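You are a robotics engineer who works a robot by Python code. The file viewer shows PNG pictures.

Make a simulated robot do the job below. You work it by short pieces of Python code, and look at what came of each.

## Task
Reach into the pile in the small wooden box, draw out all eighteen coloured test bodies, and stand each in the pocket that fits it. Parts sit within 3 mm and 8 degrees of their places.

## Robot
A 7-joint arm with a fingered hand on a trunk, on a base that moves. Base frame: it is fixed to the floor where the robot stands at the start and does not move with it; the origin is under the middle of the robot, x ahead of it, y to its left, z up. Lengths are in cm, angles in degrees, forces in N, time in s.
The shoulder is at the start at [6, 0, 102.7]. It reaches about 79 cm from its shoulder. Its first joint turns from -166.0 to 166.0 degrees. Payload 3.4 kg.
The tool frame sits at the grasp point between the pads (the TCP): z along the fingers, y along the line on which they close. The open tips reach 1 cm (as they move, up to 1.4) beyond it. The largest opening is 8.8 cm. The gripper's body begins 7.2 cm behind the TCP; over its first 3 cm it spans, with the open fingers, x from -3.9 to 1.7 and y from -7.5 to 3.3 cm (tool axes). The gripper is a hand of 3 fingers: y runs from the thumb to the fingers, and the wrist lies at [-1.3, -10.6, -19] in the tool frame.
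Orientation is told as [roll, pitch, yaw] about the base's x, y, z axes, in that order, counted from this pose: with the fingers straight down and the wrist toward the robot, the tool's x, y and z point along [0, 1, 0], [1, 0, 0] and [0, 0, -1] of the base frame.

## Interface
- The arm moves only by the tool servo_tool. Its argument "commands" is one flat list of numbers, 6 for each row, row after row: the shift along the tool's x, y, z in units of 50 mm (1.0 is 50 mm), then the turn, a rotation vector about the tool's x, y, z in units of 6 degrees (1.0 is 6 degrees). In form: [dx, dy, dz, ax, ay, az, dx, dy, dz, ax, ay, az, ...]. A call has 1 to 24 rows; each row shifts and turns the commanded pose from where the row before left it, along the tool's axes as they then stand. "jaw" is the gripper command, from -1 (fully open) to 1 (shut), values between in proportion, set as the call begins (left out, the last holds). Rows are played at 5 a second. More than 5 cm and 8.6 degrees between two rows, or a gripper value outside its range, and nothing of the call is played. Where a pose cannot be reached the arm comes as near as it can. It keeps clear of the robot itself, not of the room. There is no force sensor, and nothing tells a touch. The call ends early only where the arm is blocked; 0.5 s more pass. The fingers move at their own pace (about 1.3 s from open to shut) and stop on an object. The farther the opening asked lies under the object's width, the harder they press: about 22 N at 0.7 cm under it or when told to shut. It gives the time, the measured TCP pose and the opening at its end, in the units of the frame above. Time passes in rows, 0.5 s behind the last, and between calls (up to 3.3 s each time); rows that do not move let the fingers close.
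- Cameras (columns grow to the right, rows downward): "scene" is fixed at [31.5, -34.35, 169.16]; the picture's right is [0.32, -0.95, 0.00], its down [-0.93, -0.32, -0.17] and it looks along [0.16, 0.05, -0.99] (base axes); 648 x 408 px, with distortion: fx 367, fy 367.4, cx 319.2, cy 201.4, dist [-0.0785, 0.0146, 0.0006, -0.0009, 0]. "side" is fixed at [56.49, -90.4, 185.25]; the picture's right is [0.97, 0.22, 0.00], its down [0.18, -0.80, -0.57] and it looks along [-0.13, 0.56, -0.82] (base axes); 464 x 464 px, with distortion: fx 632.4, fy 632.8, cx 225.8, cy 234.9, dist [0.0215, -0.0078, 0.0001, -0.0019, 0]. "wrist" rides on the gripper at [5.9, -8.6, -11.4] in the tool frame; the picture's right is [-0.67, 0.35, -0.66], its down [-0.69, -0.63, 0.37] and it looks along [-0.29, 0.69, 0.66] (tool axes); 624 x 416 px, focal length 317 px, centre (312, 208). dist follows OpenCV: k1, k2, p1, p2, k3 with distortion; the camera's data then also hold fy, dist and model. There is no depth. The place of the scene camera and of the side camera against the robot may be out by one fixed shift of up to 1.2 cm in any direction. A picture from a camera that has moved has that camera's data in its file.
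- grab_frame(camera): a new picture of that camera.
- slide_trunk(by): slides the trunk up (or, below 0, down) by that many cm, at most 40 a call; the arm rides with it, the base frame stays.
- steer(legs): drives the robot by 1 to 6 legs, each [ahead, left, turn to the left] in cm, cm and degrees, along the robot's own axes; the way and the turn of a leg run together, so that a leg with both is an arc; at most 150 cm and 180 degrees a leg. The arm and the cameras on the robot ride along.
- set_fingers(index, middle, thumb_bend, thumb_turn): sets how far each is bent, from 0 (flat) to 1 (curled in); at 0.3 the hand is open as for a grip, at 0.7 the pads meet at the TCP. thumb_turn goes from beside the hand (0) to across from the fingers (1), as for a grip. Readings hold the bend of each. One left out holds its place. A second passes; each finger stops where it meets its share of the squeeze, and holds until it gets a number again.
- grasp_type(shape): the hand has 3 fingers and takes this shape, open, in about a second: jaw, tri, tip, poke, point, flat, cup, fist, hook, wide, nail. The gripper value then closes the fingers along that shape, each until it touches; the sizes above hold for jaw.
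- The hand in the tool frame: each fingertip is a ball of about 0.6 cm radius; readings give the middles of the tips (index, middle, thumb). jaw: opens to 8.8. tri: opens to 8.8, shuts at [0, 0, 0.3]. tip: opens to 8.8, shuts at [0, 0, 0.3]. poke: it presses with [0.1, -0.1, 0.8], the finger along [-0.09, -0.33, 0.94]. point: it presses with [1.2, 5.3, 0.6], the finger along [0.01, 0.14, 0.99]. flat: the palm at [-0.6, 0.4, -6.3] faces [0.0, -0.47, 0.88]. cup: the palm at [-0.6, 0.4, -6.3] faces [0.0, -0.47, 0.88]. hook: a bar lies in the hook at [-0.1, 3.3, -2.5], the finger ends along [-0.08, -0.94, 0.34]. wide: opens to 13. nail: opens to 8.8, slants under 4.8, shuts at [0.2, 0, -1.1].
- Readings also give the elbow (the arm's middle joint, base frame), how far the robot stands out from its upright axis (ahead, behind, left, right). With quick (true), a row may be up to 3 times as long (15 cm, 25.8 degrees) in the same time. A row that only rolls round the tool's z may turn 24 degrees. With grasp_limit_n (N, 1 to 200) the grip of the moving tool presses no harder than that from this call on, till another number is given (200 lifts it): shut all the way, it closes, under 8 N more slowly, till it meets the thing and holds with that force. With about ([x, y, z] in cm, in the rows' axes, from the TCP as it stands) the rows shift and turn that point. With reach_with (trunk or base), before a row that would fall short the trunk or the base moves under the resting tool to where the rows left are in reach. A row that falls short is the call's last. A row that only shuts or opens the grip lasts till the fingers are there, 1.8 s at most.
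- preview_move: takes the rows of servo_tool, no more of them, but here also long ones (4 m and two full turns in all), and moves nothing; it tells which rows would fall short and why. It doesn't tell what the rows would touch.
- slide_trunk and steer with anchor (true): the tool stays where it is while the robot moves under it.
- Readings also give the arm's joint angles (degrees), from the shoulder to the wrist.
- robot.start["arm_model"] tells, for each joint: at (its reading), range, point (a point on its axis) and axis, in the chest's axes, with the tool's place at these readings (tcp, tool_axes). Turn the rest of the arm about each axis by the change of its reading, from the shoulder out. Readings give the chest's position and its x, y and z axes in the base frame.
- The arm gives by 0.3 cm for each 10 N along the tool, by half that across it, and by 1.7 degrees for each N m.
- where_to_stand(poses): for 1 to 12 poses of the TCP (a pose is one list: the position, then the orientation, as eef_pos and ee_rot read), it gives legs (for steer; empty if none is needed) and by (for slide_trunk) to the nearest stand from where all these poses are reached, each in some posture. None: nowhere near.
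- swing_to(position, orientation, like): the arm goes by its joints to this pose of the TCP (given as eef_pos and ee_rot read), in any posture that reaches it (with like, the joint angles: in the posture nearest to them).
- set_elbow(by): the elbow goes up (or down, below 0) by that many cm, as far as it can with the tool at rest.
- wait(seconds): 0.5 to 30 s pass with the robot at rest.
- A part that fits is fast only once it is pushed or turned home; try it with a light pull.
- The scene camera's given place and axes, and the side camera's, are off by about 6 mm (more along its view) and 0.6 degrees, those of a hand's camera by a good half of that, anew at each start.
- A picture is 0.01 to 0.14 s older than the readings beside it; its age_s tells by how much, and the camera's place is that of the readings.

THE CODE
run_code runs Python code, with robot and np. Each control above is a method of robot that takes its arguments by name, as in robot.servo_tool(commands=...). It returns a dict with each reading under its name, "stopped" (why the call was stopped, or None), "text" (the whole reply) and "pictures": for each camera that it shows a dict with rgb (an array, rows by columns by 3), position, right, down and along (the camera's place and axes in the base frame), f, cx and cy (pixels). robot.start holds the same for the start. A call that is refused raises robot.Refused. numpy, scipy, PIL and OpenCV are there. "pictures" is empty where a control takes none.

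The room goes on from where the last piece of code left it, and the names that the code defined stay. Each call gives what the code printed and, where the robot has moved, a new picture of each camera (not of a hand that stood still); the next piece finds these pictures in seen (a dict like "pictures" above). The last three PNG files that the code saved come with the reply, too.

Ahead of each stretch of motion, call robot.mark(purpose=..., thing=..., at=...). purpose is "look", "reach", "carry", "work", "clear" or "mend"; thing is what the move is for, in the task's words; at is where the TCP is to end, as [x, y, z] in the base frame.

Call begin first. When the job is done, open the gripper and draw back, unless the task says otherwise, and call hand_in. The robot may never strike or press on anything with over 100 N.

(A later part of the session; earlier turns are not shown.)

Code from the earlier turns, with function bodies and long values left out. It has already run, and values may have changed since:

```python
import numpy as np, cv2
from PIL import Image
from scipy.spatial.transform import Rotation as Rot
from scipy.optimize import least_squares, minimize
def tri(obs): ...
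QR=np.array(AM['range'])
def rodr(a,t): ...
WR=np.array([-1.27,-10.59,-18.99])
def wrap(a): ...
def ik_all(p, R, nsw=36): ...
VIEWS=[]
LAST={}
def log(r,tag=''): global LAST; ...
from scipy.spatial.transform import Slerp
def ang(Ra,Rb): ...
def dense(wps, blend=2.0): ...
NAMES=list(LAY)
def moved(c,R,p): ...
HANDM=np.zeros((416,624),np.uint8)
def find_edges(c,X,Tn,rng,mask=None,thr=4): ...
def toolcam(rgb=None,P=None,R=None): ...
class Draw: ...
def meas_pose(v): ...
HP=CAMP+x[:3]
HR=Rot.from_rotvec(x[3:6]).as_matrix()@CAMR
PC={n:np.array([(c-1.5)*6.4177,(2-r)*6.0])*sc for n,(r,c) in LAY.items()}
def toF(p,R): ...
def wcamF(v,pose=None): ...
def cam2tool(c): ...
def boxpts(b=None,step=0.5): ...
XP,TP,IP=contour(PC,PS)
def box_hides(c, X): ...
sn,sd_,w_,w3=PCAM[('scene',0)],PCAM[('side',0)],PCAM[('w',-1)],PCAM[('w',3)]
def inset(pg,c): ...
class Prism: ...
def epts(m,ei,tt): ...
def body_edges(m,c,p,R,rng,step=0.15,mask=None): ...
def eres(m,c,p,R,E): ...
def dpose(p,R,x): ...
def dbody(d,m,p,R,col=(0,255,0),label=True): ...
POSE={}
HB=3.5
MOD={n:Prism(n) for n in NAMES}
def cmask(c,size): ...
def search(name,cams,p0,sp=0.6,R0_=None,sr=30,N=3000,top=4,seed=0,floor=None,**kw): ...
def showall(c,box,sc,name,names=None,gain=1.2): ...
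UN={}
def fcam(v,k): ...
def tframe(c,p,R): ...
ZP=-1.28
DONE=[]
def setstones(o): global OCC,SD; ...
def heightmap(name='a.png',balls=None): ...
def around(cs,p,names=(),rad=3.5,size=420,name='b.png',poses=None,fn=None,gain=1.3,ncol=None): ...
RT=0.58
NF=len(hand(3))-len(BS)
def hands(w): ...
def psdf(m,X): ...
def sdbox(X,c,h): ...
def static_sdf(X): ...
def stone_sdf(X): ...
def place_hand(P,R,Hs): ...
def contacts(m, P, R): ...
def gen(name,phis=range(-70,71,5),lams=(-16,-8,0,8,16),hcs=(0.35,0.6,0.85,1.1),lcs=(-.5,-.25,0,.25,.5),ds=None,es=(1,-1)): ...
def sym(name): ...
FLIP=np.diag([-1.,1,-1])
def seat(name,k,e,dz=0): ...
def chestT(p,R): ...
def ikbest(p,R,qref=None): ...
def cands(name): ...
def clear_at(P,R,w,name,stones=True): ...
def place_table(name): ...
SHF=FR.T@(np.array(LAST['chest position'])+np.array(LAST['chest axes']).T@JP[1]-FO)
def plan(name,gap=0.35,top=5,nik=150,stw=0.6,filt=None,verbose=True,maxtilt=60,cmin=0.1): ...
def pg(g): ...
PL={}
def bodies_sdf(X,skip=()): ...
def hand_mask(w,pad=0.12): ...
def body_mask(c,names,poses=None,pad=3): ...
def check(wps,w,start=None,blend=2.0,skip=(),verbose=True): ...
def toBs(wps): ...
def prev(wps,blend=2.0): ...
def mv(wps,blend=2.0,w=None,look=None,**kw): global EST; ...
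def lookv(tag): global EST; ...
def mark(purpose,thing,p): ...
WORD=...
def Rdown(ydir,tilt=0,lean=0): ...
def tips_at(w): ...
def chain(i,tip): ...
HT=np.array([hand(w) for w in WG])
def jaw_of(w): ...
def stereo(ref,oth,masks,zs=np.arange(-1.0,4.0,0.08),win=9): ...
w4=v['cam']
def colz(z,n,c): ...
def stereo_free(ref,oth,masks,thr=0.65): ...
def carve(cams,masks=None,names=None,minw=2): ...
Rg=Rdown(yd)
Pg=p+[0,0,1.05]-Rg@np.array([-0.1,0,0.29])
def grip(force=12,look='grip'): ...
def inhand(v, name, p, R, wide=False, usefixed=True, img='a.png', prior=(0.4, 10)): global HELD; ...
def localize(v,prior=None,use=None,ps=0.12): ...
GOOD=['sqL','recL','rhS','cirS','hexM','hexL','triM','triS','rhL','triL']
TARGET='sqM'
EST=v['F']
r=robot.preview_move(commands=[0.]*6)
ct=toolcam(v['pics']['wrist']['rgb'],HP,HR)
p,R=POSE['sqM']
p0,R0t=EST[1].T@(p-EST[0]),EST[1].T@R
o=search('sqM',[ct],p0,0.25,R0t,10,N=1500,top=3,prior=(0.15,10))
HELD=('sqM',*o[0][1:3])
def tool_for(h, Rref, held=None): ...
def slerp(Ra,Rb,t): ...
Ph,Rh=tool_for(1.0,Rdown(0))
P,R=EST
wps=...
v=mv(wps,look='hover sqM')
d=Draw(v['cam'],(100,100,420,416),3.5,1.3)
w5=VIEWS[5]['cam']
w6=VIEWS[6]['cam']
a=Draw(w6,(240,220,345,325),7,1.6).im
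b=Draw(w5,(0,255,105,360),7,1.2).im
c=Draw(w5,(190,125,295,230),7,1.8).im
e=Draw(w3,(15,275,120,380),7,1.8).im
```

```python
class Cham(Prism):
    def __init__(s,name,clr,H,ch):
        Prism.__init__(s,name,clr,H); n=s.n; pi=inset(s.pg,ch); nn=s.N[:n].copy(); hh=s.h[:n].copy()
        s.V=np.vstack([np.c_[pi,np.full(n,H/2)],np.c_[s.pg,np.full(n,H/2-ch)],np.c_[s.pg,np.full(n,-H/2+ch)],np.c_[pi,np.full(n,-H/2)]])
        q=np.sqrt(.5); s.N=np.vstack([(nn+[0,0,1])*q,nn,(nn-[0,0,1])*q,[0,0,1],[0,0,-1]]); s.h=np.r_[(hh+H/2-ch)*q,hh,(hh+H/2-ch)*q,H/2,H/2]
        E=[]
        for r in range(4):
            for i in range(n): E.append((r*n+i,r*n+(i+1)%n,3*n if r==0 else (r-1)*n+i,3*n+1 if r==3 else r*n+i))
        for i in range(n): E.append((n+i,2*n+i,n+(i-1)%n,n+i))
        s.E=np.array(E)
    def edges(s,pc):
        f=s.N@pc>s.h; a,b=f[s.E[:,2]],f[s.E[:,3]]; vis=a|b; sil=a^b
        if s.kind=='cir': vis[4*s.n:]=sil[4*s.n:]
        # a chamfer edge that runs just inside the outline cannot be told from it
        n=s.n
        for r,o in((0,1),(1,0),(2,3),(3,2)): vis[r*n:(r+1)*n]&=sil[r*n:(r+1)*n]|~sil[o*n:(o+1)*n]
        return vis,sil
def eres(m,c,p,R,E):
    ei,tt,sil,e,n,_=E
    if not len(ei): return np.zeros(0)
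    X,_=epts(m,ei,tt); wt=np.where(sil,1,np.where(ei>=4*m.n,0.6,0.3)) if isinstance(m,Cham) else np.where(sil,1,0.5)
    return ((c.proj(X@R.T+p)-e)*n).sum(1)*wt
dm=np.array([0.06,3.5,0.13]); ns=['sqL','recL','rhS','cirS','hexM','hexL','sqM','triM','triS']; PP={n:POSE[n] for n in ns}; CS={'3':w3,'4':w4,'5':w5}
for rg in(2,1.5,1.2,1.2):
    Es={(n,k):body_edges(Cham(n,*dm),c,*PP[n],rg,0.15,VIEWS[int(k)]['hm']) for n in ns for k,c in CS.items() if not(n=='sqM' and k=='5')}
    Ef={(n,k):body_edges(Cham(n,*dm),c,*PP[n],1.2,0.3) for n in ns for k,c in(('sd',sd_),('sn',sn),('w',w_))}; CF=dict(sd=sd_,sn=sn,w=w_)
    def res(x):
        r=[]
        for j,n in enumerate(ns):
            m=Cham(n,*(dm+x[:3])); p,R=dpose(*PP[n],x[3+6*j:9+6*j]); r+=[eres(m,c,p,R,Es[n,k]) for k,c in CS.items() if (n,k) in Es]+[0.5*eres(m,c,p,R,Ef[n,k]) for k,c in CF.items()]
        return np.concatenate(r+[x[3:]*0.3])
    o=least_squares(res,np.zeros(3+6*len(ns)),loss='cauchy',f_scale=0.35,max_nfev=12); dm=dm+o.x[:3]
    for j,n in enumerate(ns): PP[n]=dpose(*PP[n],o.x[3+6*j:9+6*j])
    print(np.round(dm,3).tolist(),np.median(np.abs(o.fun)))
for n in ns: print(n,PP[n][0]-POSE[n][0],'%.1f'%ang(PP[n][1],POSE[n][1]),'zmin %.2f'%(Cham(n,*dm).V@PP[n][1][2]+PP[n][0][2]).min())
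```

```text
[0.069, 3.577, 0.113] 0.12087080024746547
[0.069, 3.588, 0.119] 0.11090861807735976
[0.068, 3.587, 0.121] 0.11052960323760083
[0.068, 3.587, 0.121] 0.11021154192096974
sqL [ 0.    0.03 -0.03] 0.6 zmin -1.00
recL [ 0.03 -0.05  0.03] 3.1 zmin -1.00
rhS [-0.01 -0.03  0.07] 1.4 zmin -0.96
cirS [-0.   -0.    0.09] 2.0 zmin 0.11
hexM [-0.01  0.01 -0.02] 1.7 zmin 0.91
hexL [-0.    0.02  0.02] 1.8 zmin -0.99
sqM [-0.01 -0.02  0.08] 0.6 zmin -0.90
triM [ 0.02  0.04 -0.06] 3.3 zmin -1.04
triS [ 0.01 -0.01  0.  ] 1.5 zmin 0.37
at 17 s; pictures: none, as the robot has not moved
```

```python
HB=3.59;CLR=0.068;ZF=-1.0; MOD={n:Prism(n) for n in NAMES}; FINE={n:Cham(n,CLR,HB,0.12) for n in NAMES}; GC={}
POSE.update(PP)
def rob(r,f): return np.sign(r)*f*np.sqrt(np.log1p((r/f)**2))
def refine(m,cams,p,R,rngs=(4,3,2,1.5,1.5),prior=None,extra=None,dims=False):
    m=FINE[m.name]; p0,R0_=p,R; sp,sr=prior or (1.5,30)
    for rg in rngs:
        hi=[np.linalg.norm(c.p-p)/c.K[0,0]<0.11 for c in cams]
        Es=[body_edges(m,c,p,R,rg if h else max(1.2,rg/2),0.12 if h else 0.3,getattr(c,'occ',None)) for c,h in zip(cams,hi)]
        def res(x):
            pp,RR=dpose(p,R,x); r=[rob(eres(m,c,pp,RR,E),max(0.4,rg/4))*(1 if h else 0.6) for c,E,h in zip(cams,Es,hi)]
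            r+=[(pp-p0)/sp*0.4,np.degrees(Rot.from_matrix(RR@R0_.T).as_rotvec())/sr*0.4]
            if extra: r.append(extra(pp,RR))
            return np.concatenate(r)
        o=least_squares(res,np.zeros(6),max_nfev=15); p,R=dpose(p,R,o.x)
    sc=[(int((np.abs(eres(m,c,p,R,E))<0.6).sum()),int(E[5])) for c,E in zip(cams,[body_edges(m,c,p,R,1.5,0.12,getattr(c,'occ',None)) for c in cams])]
    return p,R,sc
def dbody(d,m,p,R,col=(0,255,0),label=True):
    m=FINE[m.name]; vis,_=m.edges(R.T@(d.c.p-p)); Vw=m.V@R.T+p
    for e in m.E[vis]: d.line(Vw[e[:2]],col)
    if label: d.text(p,m.name)
def inhand(v,name,p,R,wide=0,fixed=(),img='a.png',prior=(0.4,10),cw=0.08):
    global HELD
    m=MOD[name]; ct=toolcam(v['pics']['wrist']['rgb'],HP,HR); pf,Rf=v['F']; fx={k:tframe(fcam(v,k),pf,Rf) for k in('side','scene')}; T=v['tips']
    def extra(pp,RR):
        dd=psdf(m,(T-pp)@RR)-0.58; return np.r_[(dd[2]-dd[:2].min())/cw*0.5,(dd[0]-dd[1])/0.3,(dd[2]+dd[:2].min()+0.3)/0.4]
    p0,R0_=p,R
    if wide: p,R=search(name,[ct],p,0.3,R,wide,N=1500,top=4,prior=prior,extra=extra)[0][1:3]
    p1,R1,sc=refine(m,[ct]+[fx[k] for k in fixed],p,R,rngs=(3,2,1.5,1.2),prior=prior,extra=extra)
    print('inhand',p1,'shift',p1-p0,'rot',np.degrees(Rot.from_matrix(R1@R0_.T).as_rotvec()),sc,'gaps',psdf(m,(T-p1)@R1)-0.58)
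    HELD=(name,p1,R1)
    def fn(d):
        for t in T: d.ball(t,0.58)
    if img: around([ct,fx['side'],fx['scene']],p1,[name],3.2,500,img,{name:(p1,R1)},fn,1.5)
    return p1,R1
h0=HELD
inhand(v,*h0,cw=10); inhand(v,*h0,cw=10,fixed=['side']); inhand(v,*h0,cw=0.03);inhand(v,*h0,cw=0.08,fixed=['side'])
```

```text
inhand [-0.19  0.28  1.41] shift [ 0.03 -0.05 -0.1 ] rot [1.54 1.12 0.16] [(162, 235)] gaps [-0.6  -0.52  0.09]
inhand [-0.19  0.27  1.4 ] shift [ 0.03 -0.05 -0.1 ] rot [1.48 1.12 0.13] [(164, 235), (59, 237)] gaps [-0.6  -0.51  0.09]
inhand [-0.05  0.02  1.07] shift [ 0.17 -0.31 -0.44] rot [-2.89  0.15  0.91] [(150, 237)] gaps [-0.27 -0.17 -0.26]
inhand [-0.07  0.07  1.13] shift [ 0.14 -0.26 -0.38] rot [-2.01  0.3   0.69] [(150, 237), (40, 237)] gaps [-0.33 -0.23 -0.19]
at 17 s; pictures: a.png
```

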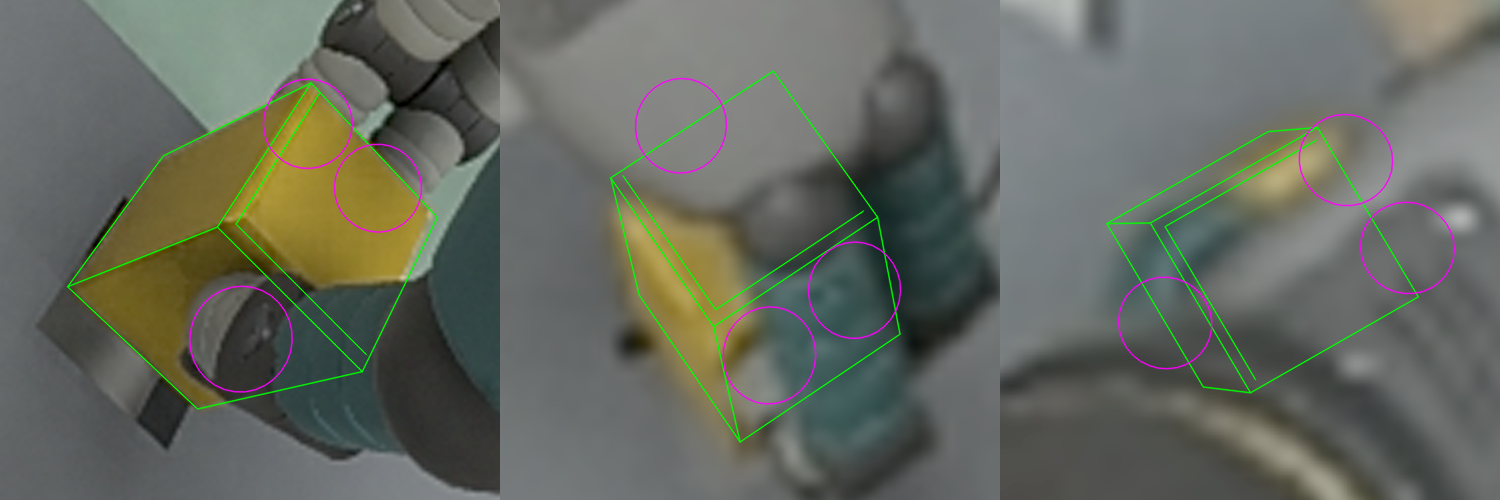

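```python
inhand(v,*h0,cw=10,fixed=['side'],img=None)
def body_in_F(v,held=None):
    n,p,R=held or HELD; pf,Rf=v['F']; return pf+Rf@p,Rf@R
def seat_err(name,p,R):
    tilt=np.degrees(np.arccos(abs(R[2,2]))); yaw=0 if name[:3]=='cir' else min(abs(wrap(np.degrees(np.arctan2((R@S_.T)[1,1],(R@S_.T)[0,1]))-90)) for S_ in sym(name))
    foot=p-R[:,2]*np.sign(R[2,2])*HB/2
    print(name,'foot off',foot[:2]-PC[name],'foot z %.2f'%foot[2],'tilt %.1f yaw %.1f'%(tilt,yaw))
def insert(depth=-1.2,img='a.png'):
    name=HELD[0]; P1,R1=tool_for(0.35,EST[1]); P2,_=tool_for(depth,EST[1]); print('corr',P1-EST[0],'%.1f deg'%ang(R1,EST[1]))
    wps=[(P1,R1,0.7),(P1-[0,0,0.15],R1,0.2),(P2,R1,0.55)]; check(wps,LAST['width'],blend=1)
    v=mv(wps,blend=1,look='in '+name); h=HELD; inhand(v,*h,cw=10,img=img,prior=(0.12,5)); seat_err(name,*body_in_F(v)); return v
v=insert()
```

```text
inhand [-0.19  0.27  1.4 ] shift [ 0.03 -0.05 -0.1 ] rot [1.48 1.12 0.13] [(164, 235), (59, 237)] gaps [-0.6  -0.51  0.09]
corr [ 0.12 -0.31 -0.5 ] 4.0 deg
{'static': '1.00@24/25 s2', 'bodies': '3.80@0/25 s68', 'stones': '26.69@0/25 s21', 'held': [0.4, 0.2, -0.3, -0.8, -1.2]}
rows 5 t 18.9 at [ 8.84 -5.88  1.95] err [-0.16 -0.24 -0.04] deg 0.33 w 2.17 q [20, 37, -9, 103, 83, 22, -102]
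loc n=143/147 F [ 9.   -5.85  1.98] vs reading [ 0.08  0.06 -0.06] sd [0.01 0.01 0.02]
view 7 true-cmd [-0.01 -0.21 -0.01] [ 0.11 -0.15 -0.1 ]
inhand [-0.09  0.28  1.37] shift [ 0.09  0.   -0.03] rot [-1.52  2.94 -0.11] [(115, 237)] gaps [-0.56 -0.48  0.05]
sqM foot off [ 0.04 -0.02] foot z -1.17 tilt 3.5 yaw 0.1
at 19 s; pictures: scene, wrist, side, a.png
```

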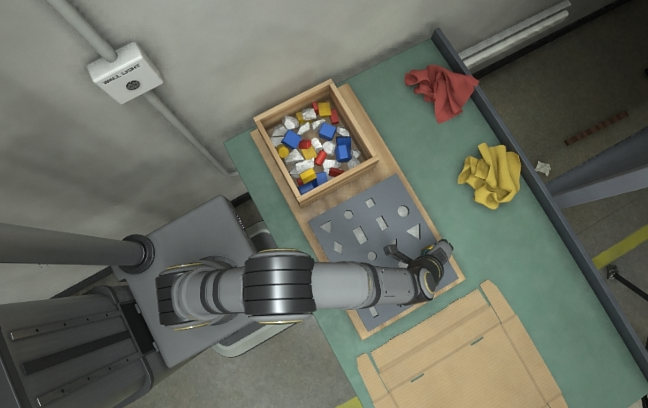

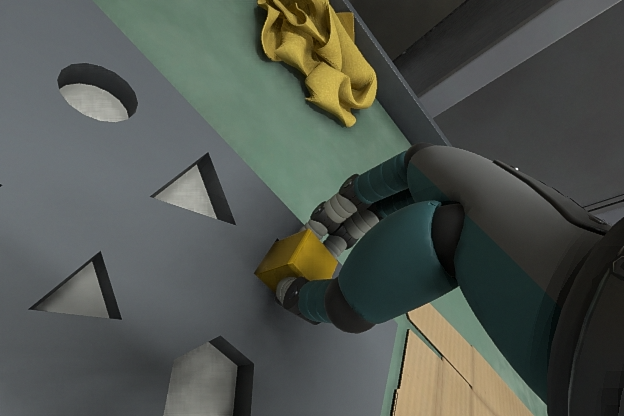

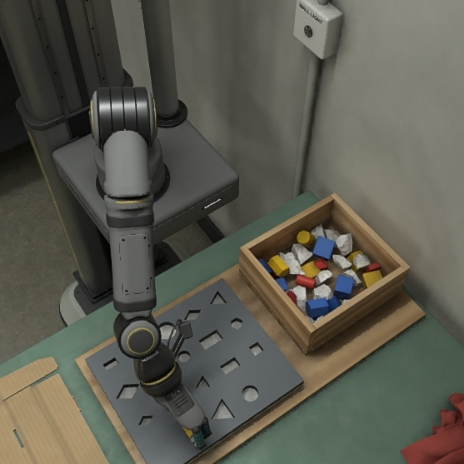

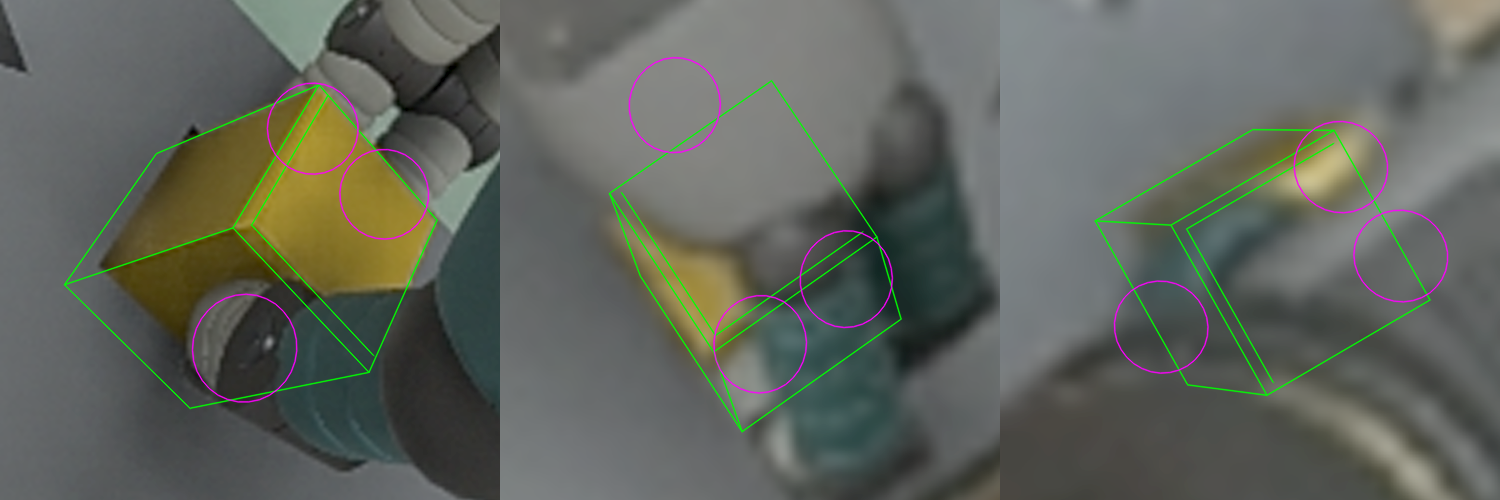

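```python
def setdone(name):
    global HELD
    DONE.append(name); POSE[name]=seat(name,0,1); HELD=None
w5.poses={n:POSE[n] for n in POSE if n!='sqM'}
for c in(w3,w4,w_,sd_,sn): c.poses={n:POSE[n] for n in POSE}
old=POSE['sqM']; setdone('sqM')
stereo_free(w5,[w4,w3],[VIEWS[4]['hm'],HANDM]); stereo_free(w4,[w3,w5],[HANDM,VIEWS[5]['hm']]); stereo_free(w3,[w4,w5],[VIEWS[4]['hm'],VIEWS[5]['hm']])
s7,n7=fcam(v,'side'),fcam(v,'scene')
setstones(carve([w5,w4,w3,w_,s7,n7],[VIEWS[5]['hm'],VIEWS[4]['hm'],HANDM,HANDM,None,None]))
for n in ['cirM','recM','rhM','rhL','recS','sqS','triL']:
    o=search(n,[w5,w4,w3,s7,n7],POSE[n][0],0.15,POSE[n][1],8,N=1000,top=2,floor=-1.03,prior=(0.2,8))[0]; print(n,round(o[0],1),o[1]-POSE[n][0],'%.1f'%ang(o[2],POSE[n][1]),o[2][:,2],o[3][:3],'zmin %.2f'%(FINE[n].V@o[2][2]+o[1][2]).min())
    if n in('cirM','rhL','triL','recS'): POSE[n]=o[1:3]
def pile(v,name='a.png',draw=True):
    a=Draw(fcam(v,'scene'),(262,88,372,198),7,1.2); b=Draw(fcam(v,'side'),(250,205,390,345),5.5,1.2)
    for d in(a,b):
        for n in POSE:
            if n not in DONE and draw: dbody(d,MOD[n],*POSE[n],label=False)
    Image.fromarray(np.hstack([a.im,b.im])).save(name)
pile(v); heightmap('b.png')
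for n in ['cirS','hexM','hexL','sqL','rhS','triS','recL','cirM']: PL[n]=plan(n,top=3,nik=60,stw=1.0)
```

```text
cirM 86.3 [-0.02  0.1  -0.17] 6.3 [-0.01 -0.59  0.81] [(85, 120), (88, 120), (84, 118)] zmin -0.62
recM 16.0 [ 0.06  0.65 -0.04] 3.3 [0.08 0.99 0.1 ] [(46, 174), (78, 174), (50, 174)] zmin -1.20
rhM -39.7 [ 0.    0.01 -0.05] 3.3 [ 0.98 -0.2  -0.01] [(4, 205), (57, 205), (58, 205)] zmin -1.12
rhL 29.6 [-0.01 -0.04 -0.17] 4.6 [-0.3  -0.95  0.02] [(3, 11), (4, 6), (149, 239)] zmin -1.11
recS -23.1 [0.09 0.29 0.24] 24.8 [-0.26 -0.39  0.88] [(0, 193), (37, 193), (55, 193)] zmin -1.15
sqS -7.7 [-0.11 -0.11  0.24] 2.6 [-0.24 -0.97  0.02] [(72, 195), (93, 193), (79, 193)] zmin -1.08
triL 12.9 [-0.    0.    0.02] 0.7 [-0.94  0.35 -0.  ] [(4, 4), (20, 35), (142, 289)] zmin -0.99
cirS s-0.80 G [0.0, -65.0, 16.0, 1.1, 0.3] w1.72 ang [32.0, 40.0] clr [ 0.58  0.37 -0.2 ] pc0.65 dz0.00 tilt25 ydir130>135 [-12, 67, 3, 54, 27, 99, -114] [36, 54, -12, 95, 53, 93, 120]
cirS s-0.86 G [0.0, -70.0, 16.0, 1.1, 0.3] w1.73 ang [30.0, 38.0] clr [ 1.32  0.43 -0.17] pc0.36 dz0.00 tilt20 ydir128>150 [-10, 62, 4, 62, 28, 92, -117] [46, 63, 4, 78, 36, 100, 124]
cirS s-0.86 G [0.0, -70.0, 0.0, 1.1, 0.15] w1.82 ang [24.0, 39.0] clr [ 1.02  0.43 -0.38] pc0.27 dz0.00 tilt21 ydir123>90 [-9, 61, 5, 64, 29, 90, -113] [31, 46, -19, 130, 97, 87, 110]
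hexM s-0.05 G [0.0, -60.0, 8.0, 0.85, 0.0] w2.60 ang [8.0, 8.0] clr [ 0.1   0.37 -0.25] pc0.67 dz0.00 tilt31 ydir94>-7 [-2, 47, 0, 94, 46, 79, -110] [-1, 36, 0, 132, 65, -59, -86]
hexM s-0.09 G [0.0, -55.0, 16.0, 1.1, 0.0] w2.72 ang [16.0, 17.0] clr [ 0.75  0.57 -0.43] pc0.73 dz0.00 tilt34 ydir99>-13 [-6, 50, -2, 87, 40, 84, -102] [-1, 34, 0, 127, 79, -52, -98]
hexM s-0.10 G [0.0, -60.0, 16.0, 1.1, 0.15] w2.68 ang [16.0, 25.0] clr [ 0.66  0.7  -0.27] pc0.68 dz0.00 tilt29 ydir98>-14 [-6, 46, -2, 92, 40, 78, -105] [-3, 37, 0, 126, 79, -58, -97]
hexL s-0.84 G [0.0, 70.0, 16.0, 1.1, -0.15] w3.42 ang [16.0, 16.0] clr [ 0.48  0.58 -0.74] pc0.54 dz0.00 tilt17 ydir152>-105 [1, 63, 9, 61, 27, 93, -157] [17, 48, 11, 131, -134, 76, -105]
hexL s-0.93 G [0.0, -70.0, 16.0, 0.85, 0.15] w3.40 ang [16.0, 20.0] clr [ 0.5   0.71 -0.68] pc0.34 dz0.01 tilt22 ydir-14>105 [-7, 31, 20, 134, 39, -48, -7] [49, 54, -1, 98, -108, -79, -55]
hexL s-1.24 G [0.0, 65.0, 16.0, 0.85, -0.15] w3.42 ang [16.0, 16.0] clr [ 0.11  0.55 -0.81] pc0.54 dz0.18 tilt21 ydir151>-105 [3, 61, 10, 65, 30, 89, -160] [18, 44, 12, 132, -132, 69, -110]
sqL s-0.00 G [0.0, 65.0, 0.0, 0.35, -0.9] w3.03 ang [1.0, 19.0] clr [1.02 0.2  0.09] pc0.62 dz0.41 tilt25 ydir38>0 [-30, 31, 8, 118, 67, -24, -85] [64, 57, 1, 98, 61, 81, -81]
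sqL s-0.01 G [0.0, 70.0, 0.0, 0.6, -0.9] w3.03 ang [0.0, 15.0] clr [ 1.43  0.19 -0.04] pc0.59 dz0.22 tilt20 ydir38>0 [-27, 30, 8, 118, 66, -19, -82] [65, 60, 1, 95, 61, 85, -79]
sqL s-0.08 G [0.0, 70.0, -8.0, 0.35, -0.6] w3.07 ang [8.0, 8.0] clr [0.34 0.4  0.08] pc0.63 dz0.36 tilt22 ydir41>-8 [-4, 34, 30, 124, 40, -31, -68] [82, 61, 18, 101, 55, 72, -79]
rhS s-0.77 G [31.57, -15.0, -16.0, 1.1, 0.3] w1.40 ang [16.0, 27.0] clr [ 1.55 -0.03 -0.37] pc1.34 dz0.00 tilt25 ydir-14>36 [0, 28, 31, 117, 138, -25, -98] [59, 40, 14, 109, 81, 42, -156]
rhS s-0.81 G [31.57, -20.0, -16.0, 1.1, 0.3] w1.39 ang [16.0, 31.0] clr [ 1.62 -0.01 -0.35] pc1.33 dz0.00 tilt23 ydir-12>37 [-4, 29, 28, 115, 140, -29, -102] [0, 55, -54, 113, 117, 78, -158]
rhS s-0.88 G [31.57, -10.0, -16.0, 1.1, 0.3] w1.41 ang [16.0, 27.0] clr [ 1.48 -0.09 -0.4 ] pc1.35 dz0.00 tilt28 ydir-15>34 [4, 28, 33, 120, 136, -21, -92] [61, 41, 16, 106, 73, 43, -146]
triS s-1.38 G [0.0, 60.0, 0.0, 0.85, -0.45] w0.79 ang [30.0, 30.0] clr [ 1.09  0.29 -0.94] pc0.72 dz0.00 tilt30 ydir43>0 [-20, 20, 3, 143, 17, -35, -47] [43, 56, -1, 93, 77, 71, -77]
triS s-1.39 G [0.0, 65.0, 0.0, 0.85, -0.45] w0.77 ang [30.0, 30.0] clr [ 0.89  0.31 -0.93] pc0.68 dz0.00 tilt25 ydir43>0 [-18, 19, 2, 142, 7, -30, -37] [44, 60, 0, 90, 77, 75, -74]
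triS s-1.85 G [0.0, 65.0, 8.0, 1.1, -0.45] w0.79 ang [37.0, 40.0] clr [ 1.45  0.22 -0.97] pc0.17 dz0.00 tilt25 ydir40>7 [3, 20, 27, 138, 41, -24, -73] [53, 63, 13, 82, 58, 72, -63]
recL none (clearance)
cirM s-0.02 G [0.0, 5.0, 16.0, 1.1, 0.15] w2.65 ang [27.0, 32.0] clr [0.2  0.28 0.21] pc1.20 dz0.00 tilt23 ydir77>61 [-10, 30, -1, 129, 87, 56, -140] [1, 50, -19, 77, 42, 61, -94]
cirM s-0.08 G [0.0, 15.0, 16.0, 1.1, 0.3] w2.65 ang [28.0, 34.0] clr [0.23 0.28 0.2 ] pc1.08 dz0.00 tilt29 ydir80>49 [-9, 36, -1, 120, 77, 64, -130] [6, 54, -16, 70, 43, 66, -78]
cirM s-0.11 G [0.0, 20.0, 16.0, 1.1, 0.3] w2.66 ang [27.0, 32.0] clr [0.31 0.23 0.14] pc1.01 dz0.00 tilt32 ydir81>36 [5, 40, 14, 115, 65, 61, -123] [8, 53, -15, 73, 47, 63, -68]
at 19 s; pictures: a.png, b.png
```

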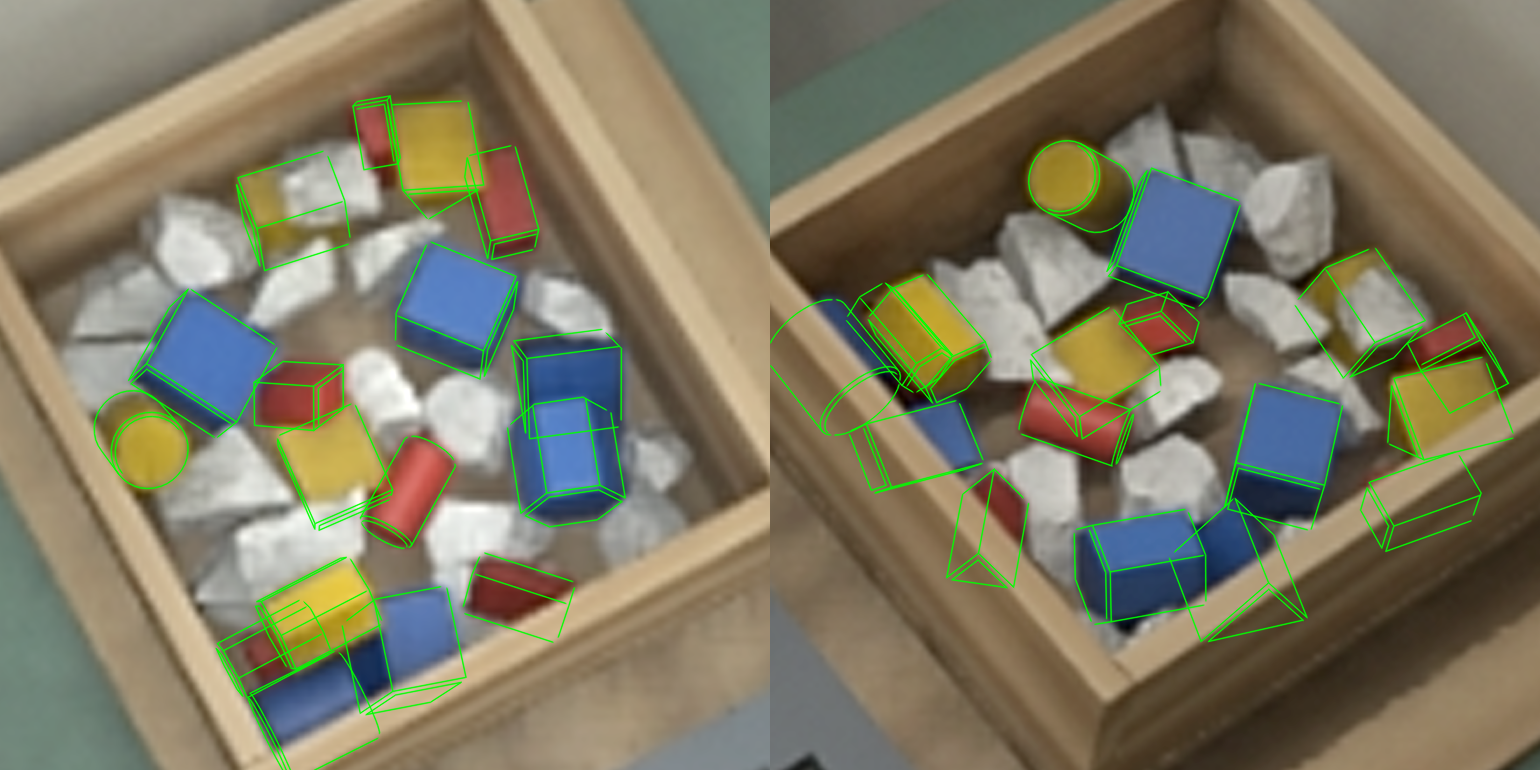

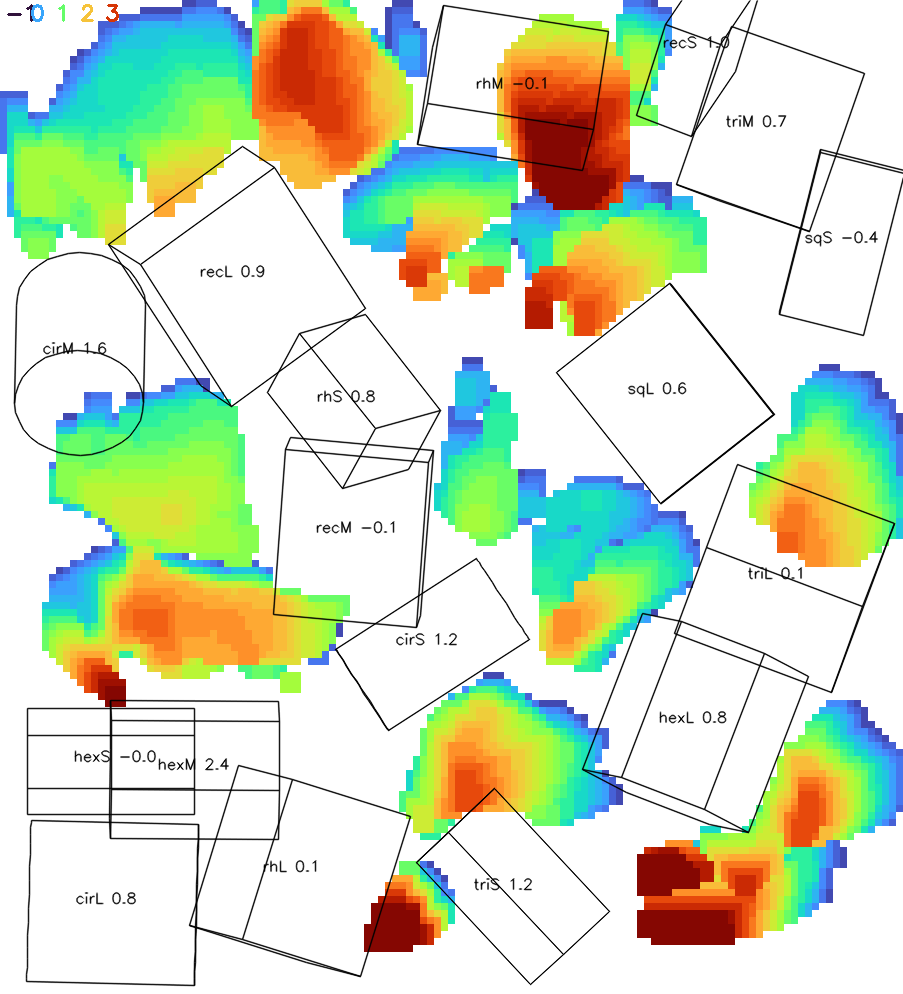

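```python
POSE['recS']=UN['r2','recS'][1:]
RAD=np.linalg.norm(HT[30][:,:3],axis=1)
def place_table(name):
    D=cands(name); out=[]; dz=np.clip(-ZP+0.12-D['low'],0,9)
    for k,Sy in enumerate(sym(name)):
        P=D['P']@Sy.T+np.r_[PC[name],ZP+HB/2]+dz[:,None]*[0,0,1]; R=Sy@D['R']
        W=P+R@WR; dist=np.linalg.norm(W-SHF,axis=1); c=np.full(len(P),-9.); ok=(dist<55)&(dist>21)
        if ok.any():
            Hs=hands(D['w'][ok]+0.6); X=place_hand(P[ok],R[ok],Hs); r=Hs[...,3]+RAD*0.075; st=static_sdf(X)-r; st[:,:3]+=0.55; st[:,3:NF]+=0.3
            c[ok]=np.minimum(st.min(1),(bodies_sdf(X,[n for n in POSE if n not in DONE])-r).min(1))
        out.append(c)
    return np.array(out).T,dz
a=plan('hexM',top=4,nik=80,stw=1.0,filt=lambda G,P,R:(np.abs(G[:,3])<10)&(G[:,2]>0))
b=plan('hexM',top=4,nik=80,stw=1.0,filt=lambda G,P,R:(np.abs(G[:,3])<10)&(G[:,2]<0))
```

```text
hexM none (clearance)
hexM s-0.15 G [0.0, -60.0, 8.0, 1.1, 0.0] w2.60 ang [11.0, 27.0] clr [ 0.1   0.38 -0.08] pc0.72 dz0.00 tilt31 ydir94>113 [-2, 47, 0, 93, 46, 79, -109] [54, 48, 0, 102, 55, 79, 133]
hexM s-1.05 G [0.0, -60.0, -8.0, 0.35, 0.0] w2.61 ang [8.0, 17.0] clr [ 1.34  0.27 -1.16] pc0.49 dz0.06 tilt45 ydir85>127 [-14, 40, 6, 94, 10, 65, -54] [56, 60, 6, 83, 42, 92, 143]
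hexM s-1.10 G [0.0, -55.0, -8.0, 0.35, 0.0] w2.61 ang [8.0, 18.0] clr [ 1.27  0.14 -1.13] pc0.53 dz0.00 tilt47 ydir85>127 [-13, 43, 6, 90, 11, 69, -52] [55, 58, 7, 84, 40, 90, 147]
hexM s-1.12 G [0.0, -65.0, -8.0, 0.6, 0.0] w2.61 ang [8.0, 15.0] clr [ 1.4   0.24 -1.13] pc0.33 dz0.00 tilt42 ydir86>127 [-16, 38, 6, 96, 8, 62, -56] [57, 62, 6, 82, 44, 94, 138]
at 19 s; pictures: none, as the robot has not moved
```

```python
def build(name,G,P,R,lim=None):
    m=MOD[name]; P,w,a,C,y=contacts(m,P,R); k=(a.max(1)<62)&(np.abs(y[:,0]-y[:,1])<0.45)&(w>0.7)
    G,P,R,w,a,C=G[k],P[k],R[k],w[k],a[k],C[k]; aw=a.max(1)
    for dx in([.2,0,0],[-.2,0,0],[0,0,.2],[0,0,-.2]): aw=np.maximum(aw,contacts(m,P+R@np.array(dx),R)[2].max(1))
    Hs=hands(w); self_=(psdf(m,place_hand(P,R,Hs))-Hs[...,3])[:,3:].min(1); low=(C[...,2]+HB/2-RT).min(1)
    k=(aw<(lim or (66 if m.kind=='tri' else 48)))&(self_>-0.12)&(low>0.95)
    return dict(G=G[k],P=P[k],R=R[k],w=w[k],a=a[k].max(1),aw=aw[k],low=low[k],self=self_[k])
def gen(name,phis=range(-80,81,5),lams=(-12,-6,0,6,12),hcs=(0.35,0.6,0.85,1.1),lcs=(-.5,-.25,0,.25,.5),ds=None,es=(1,-1)):
    G=np.array(np.meshgrid(ds,es,phis,lams,hcs,lcs,indexing='ij')).reshape(6,-1).T.astype(float); th,e,ph,la,hc,lc=G.T; th=np.radians(th); ph=np.radians(ph)
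    y=np.c_[np.cos(th),np.sin(th),0*th]; z0=np.c_[0*e,0*e,-e]; x0=np.cross(y,z0)
    z=np.cos(ph)[:,None]*z0+np.sin(ph)[:,None]*x0; R=np.stack([np.cross(y,z),y,z],-1)@Rot.from_euler('x',la[:,None],degrees=True).as_matrix()
    P=-z0*hc[:,None]+x0*lc[:,None]-R@np.array([-0.1,0,0.29])
    return G,P,R
GC={}
def fine(g,dth=(-6,-3,0,3,6),lmax=13,**kw):
    n=g['name']; th,e,ph,la,hc,lc=g['G']; keep=GC.get(n); ar=np.arange(-2,3)
    GC[n]=build(n,*gen(n,ds=th+np.array(dth),es=(1,),phis=ph+3*ar,lams=[l for l in la+3*ar if abs(l)<=lmax],hcs=[h for h in hc+.13*ar if h<1.3],lcs=lc+.12*ar))
    try: out=plan(n,filt=lambda G,P,R:np.einsum('kij,ij->k',R,g['R'])>2.85,**kw)
    finally:
        if keep is None: GC.pop(n)
        else: GC[n]=keep
    return out
def jsim(wps,start=None,q=None,verbose=True):
    P,R=dense([start or EST]+list(wps)); q=np.array(LAST['joint angles']) if q is None else q; Q=[q]; worst=0
    for p,r in zip(P[1:],R[1:]):
        a,b,c,Rc=chestT(p,r); qs,el=ik_all(a,b,120)
        if not len(qs): worst=999; continue
        cost=np.linalg.norm(qs-q,axis=1)+0.25*np.abs(qs[:,2]); q2=qs[cost.argmin()]; worst=max(worst,np.abs(q2-q).max()); q=q2; Q.append(q)
    Q=np.array(Q)
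    if verbose: print('jsim step %.0f'%worst,'travel',np.abs(np.diff(Q,axis=0)).sum(0).round().astype(int).tolist(),'end',q.round().astype(int).tolist(),'margin %.0f'%np.minimum(Q-QR[:,0],QR[:,1]-Q).min())
    return worst,Q
a=plan('hexM',top=3,nik=60,stw=1.0); h=fine(a[0],top=4,nik=30,stw=1.0,cmin=0.25)
a=plan('cirS',top=3,nik=60,stw=1.0)
print(tri([(sd_,(316,191)),(sn,(224,141.5)),(w_,(149,71)),(w4,(141,41))]))
```

```text
hexM s-0.16 G [0.0, -60.0, 12.0, 1.1, 0.3] w2.65 ang [12.0, 12.0] clr [ 0.38  0.54 -0.33] pc0.43 dz0.00 tilt30 ydir96>-10 [-4, 46, -1, 93, 43, 78, -107] [-2, 36, 0, 129, 72, -58, -92]
hexM s-0.22 G [0.0, -65.0, 12.0, 1.1, 0.3] w2.65 ang [12.0, 15.0] clr [ 0.33  0.5  -0.26] pc0.39 dz0.00 tilt25 ydir95>109 [-4, 42, -1, 98, 45, 73, -111] [53, 49, -2, 105, 62, 80, 125]
hexM s-0.34 G [0.0, -55.0, 12.0, 1.1, 0.3] w2.65 ang [12.0, 12.0] clr [ 0.19  0.52 -0.41] pc0.47 dz0.00 tilt35 ydir97>-10 [-4, 50, -1, 88, 42, 84, -104] [0, 33, 0, 131, 72, -52, -92]
hexM s0.04 G [-6.0, -57.0, 6.0, 1.1, 0.42] w2.65 ang [12.0, 15.0] clr [ 0.3   0.46 -0.23] pc0.65 dz0.00 tilt34 ydir93>-11 [-3, 48, -1, 92, 43, 80, -103] [-1, 35, 0, 131, 71, -56, -87]
hexM s0.02 G [0.0, -57.0, 12.0, 1.23, 0.42] w2.65 ang [12.0, 16.0] clr [ 0.39  0.63 -0.21] pc0.59 dz0.00 tilt33 ydir96>-10 [-4, 49, -1, 90, 42, 82, -105] [-1, 34, 0, 130, 72, -54, -92]
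hexM s0.00 G [-6.0, -60.0, 6.0, 1.1, 0.42] w2.65 ang [12.0, 16.0] clr [ 0.28  0.45 -0.19] pc0.61 dz0.00 tilt31 ydir93>109 [-3, 45, -1, 95, 44, 77, -105] [53, 47, -1, 105, 60, 78, 132]
hexM s0.00 G [-6.0, -57.0, 9.0, 1.23, 0.42] w2.67 ang [14.0, 21.0] clr [ 0.54  0.68 -0.25] pc0.68 dz0.00 tilt33 ydir95>-14 [-5, 48, -2, 90, 41, 80, -101] [-2, 35, 0, 128, 76, -56, -91]
cirS s-0.97 G [0.0, 65.0, 0.0, 1.1, -0.15] w1.95 ang [18.0, 25.0] clr [ 0.71  0.15 -0.82] pc0.69 dz0.00 tilt26 ydir123>-15 [37, 45, 44, 115, 31, 41, -156] [75, 53, 23, 117, 75, 54, -88]
cirS s-1.09 G [0.0, 70.0, 6.0, 1.1, -0.3] w1.93 ang [21.0, 29.0] clr [ 1.7   0.19 -0.71] pc0.40 dz0.00 tilt20 ydir121>-24 [9, 33, 17, 115, 49, 46, -160] [72, 52, 18, 122, 89, 59, -93]
cirS s-1.10 G [0.0, 70.0, 0.0, 1.1, 0.0] w1.97 ang [10.0, 17.0] clr [ 0.99  0.09 -0.91] pc0.19 dz0.00 tilt21 ydir123>-15 [24, 40, 31, 112, 38, 48, -156] [63, 53, 11, 115, 82, 67, -89]
(array([-22.04,  45.63,  -3.95]), [array([-4.2,  0. ]), array([-1. , -1.6]), array([ 0.9, -0.3]), array([5.1, 6.1])])
at 19 s; pictures: none, as the robot has not moved
```

```python
MODC={n:Prism(n,H=HB-0.3) for n in NAMES}
def build(name,G,P,R,lim=None):
    m=MODC[name]; P,w,a,C,y=contacts(m,P,R); k=(a.max(1)<62)&(np.abs(y[:,0]-y[:,1])<0.45)&(w>0.7)
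    G,P,R,w,a,C=G[k],P[k],R[k],w[k],a[k],C[k]; aw=a.max(1)
    for dx in([.2,0,0],[-.2,0,0],[0,0,.2],[0,0,-.2]): aw=np.maximum(aw,contacts(m,P+R@np.array(dx),R)[2].max(1))
    Hs=hands(w); self_=(psdf(MOD[name],place_hand(P,R,Hs))-Hs[...,3])[:,3:].min(1); low=(C[...,2]+HB/2-RT).min(1)
    k=(aw<(lim or (66 if m.kind=='tri' else 48)))&(self_>-0.12)&(low>0.9)
    return dict(G=G[k],P=P[k],R=R[k],w=w[k],a=a[k].max(1),aw=aw[k],low=low[k],self=self_[k])
GC={}
a=plan('hexM',top=2,nik=60,stw=1.0); h=fine(a[0],top=4,nik=30,stw=1.0,cmin=0.2); g=h[0]
def to_box(g,back=5.0,ret=None,mid=None,zc=12.5):
    P,R=EST; ret=ret if ret is not None else (-R[:,2]*0.5+np.array([0,0,0.5])); ret=ret/np.linalg.norm(ret)
    pre=g['P']+g['a']*back; top=pre+np.array([0,0,max(0,zc-pre[2])]); p1=P+ret*(2.6/ret[2]); 
    m=mid if mid is not None else np.array([(p1[0]+top[0])/2,min(12,(p1[1]+top[1])/2+4),zc])
    return [(p1,R,2.5),(m,slerp(R,g['R'],0.6)),(top-[0,0,1.5],g['R']),(pre,g['R'],3.0)]
wps=to_box(g); check(wps,3.3,skip=['sqM']); jsim(wps); prev(wps); print([w[0] for w in wps])
```

```text
hexM s-0.16 G [0.0, -60.0, 12.0, 1.1, 0.3] w2.65 ang [12.0, 12.0] clr [ 0.38  0.54 -0.33] pc0.43 dz0.00 tilt30 ydir96>-10 [-4, 46, -1, 93, 43, 78, -107] [-2, 36, 0, 129, 72, -58, -92]
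hexM s-0.22 G [0.0, -65.0, 12.0, 1.1, 0.3] w2.65 ang [12.0, 15.0] clr [ 0.33  0.5  -0.26] pc0.39 dz0.00 tilt25 ydir95>109 [-4, 42, -1, 98, 45, 73, -111] [53, 49, -2, 105, 62, 80, 125]
hexM s-0.11 G [-6.0, -57.0, 6.0, 0.97, 0.42] w2.65 ang [12.0, 15.0] clr [ 0.3   0.34 -0.32] pc0.52 dz0.00 tilt34 ydir93>-11 [-3, 47, -1, 92, 43, 80, -103] [-1, 35, 0, 131, 70, -57, -87]
hexM s-0.13 G [-6.0, -57.0, 9.0, 1.1, 0.42] w2.67 ang [14.0, 23.0] clr [ 0.54  0.55 -0.34] pc0.55 dz0.00 tilt33 ydir95>-14 [-5, 47, -2, 91, 41, 80, -101] [-2, 35, 0, 128, 76, -56, -91]
hexM s-0.16 G [0.0, -57.0, 12.0, 1.1, 0.42] w2.65 ang [12.0, 18.0] clr [ 0.39  0.58 -0.29] pc0.46 dz0.00 tilt33 ydir96>-10 [-4, 48, -1, 90, 42, 82, -105] [-1, 34, 0, 130, 72, -54, -92]
hexM s-0.19 G [-6.0, -60.0, 6.0, 1.1, 0.54] w2.62 ang [14.0, 29.0] clr [ 0.26  0.48 -0.1 ] pc0.61 dz0.00 tilt31 ydir93>109 [-3, 45, -1, 95, 44, 77, -105] [54, 47, -1, 105, 59, 78, 132]
{'static': '1.21@0/80 s2', 'bodies': '3.80@0/80 s68', 'stones': '4.60@79/80 s1'}
jsim step 9 travel [24, 24, 30, 13, 49, 62, 28] end [7, 41, 12, 93, 35, 81, -95] margin 33
every row is in reach
[array([ 8.95, -5.85,  4.58]), array([ 1.25, 12.  , 12.5 ]), array([-6.45, 24.61, 11.  ]), array([-6.45, 24.61,  8.09])]
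at 19 s; pictures: scene, wrist, side
```

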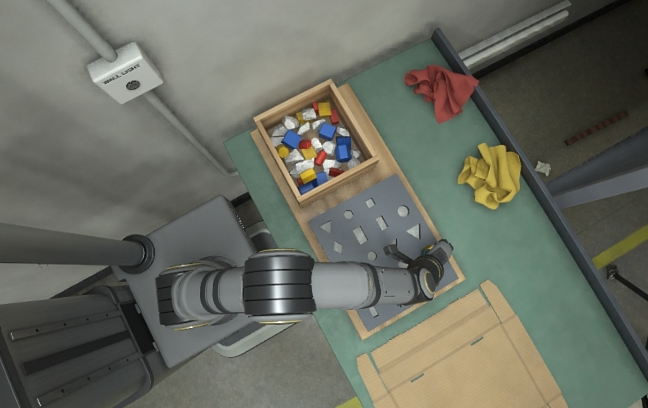

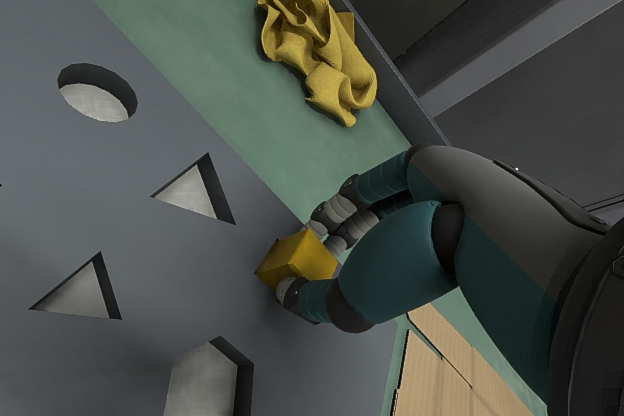

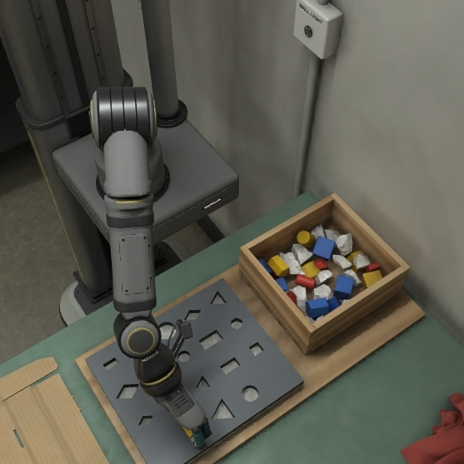

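```python
def release(name,w):
    mark('clear',WORD[name],EST[0]+[0,0,2.6]); r=log(robot.servo_tool(commands=[0.]*6,jaw=jaw_of(w))); print('open',r['width'],r['time'])
def approach(g,wps,w=None):
    global TARGET
    TARGET=g['name']; mark('reach',WORD[g['name']],g['P']); return mv(wps,w=w,look='pre '+g['name'])
def vshow(v,name='a.png',g=None,box=(0,30,420,416),sc=3,names=None):
    d=Draw(v['cam'],box,sc,1.25)
    for n in (names or POSE):
        if (POSE[n][0]-d.c.p)@d.c.R[2]>4: dbody(d,MOD[n],*POSE[n],label=False)
    if g:
        for t in tips_at(g['w']+2*g['gap']): d.ball(g['P']+g['R']@t,0.58)
    d.save(name)
release('sqM',3.5); v=approach(g,wps,w=3.35); vshow(v,g=g)
around([fcam(v,'side'),fcam(v,'scene')],POSE['sqM'][0],['sqM'],name='b.png');
```

```text
open 3.66 20.3
rows 16 t 24.1 at [-6.53 24.37  8.02] err [-0.08 -0.24 -0.07] deg 0.33 w 3.63 q [0, 40, 2, 93, 40, 83, -99]
loc n=254/292 F [-6.29 24.26  8.03] vs reading [ 0.31 -0.08  0.  ] sd [0.02 0.01 0.02]
view 8 true-cmd [ 0.17 -0.35 -0.06] [-0.28 -0.26  0.13]
at 24 s; pictures: scene, wrist, side, a.png, b.png
```

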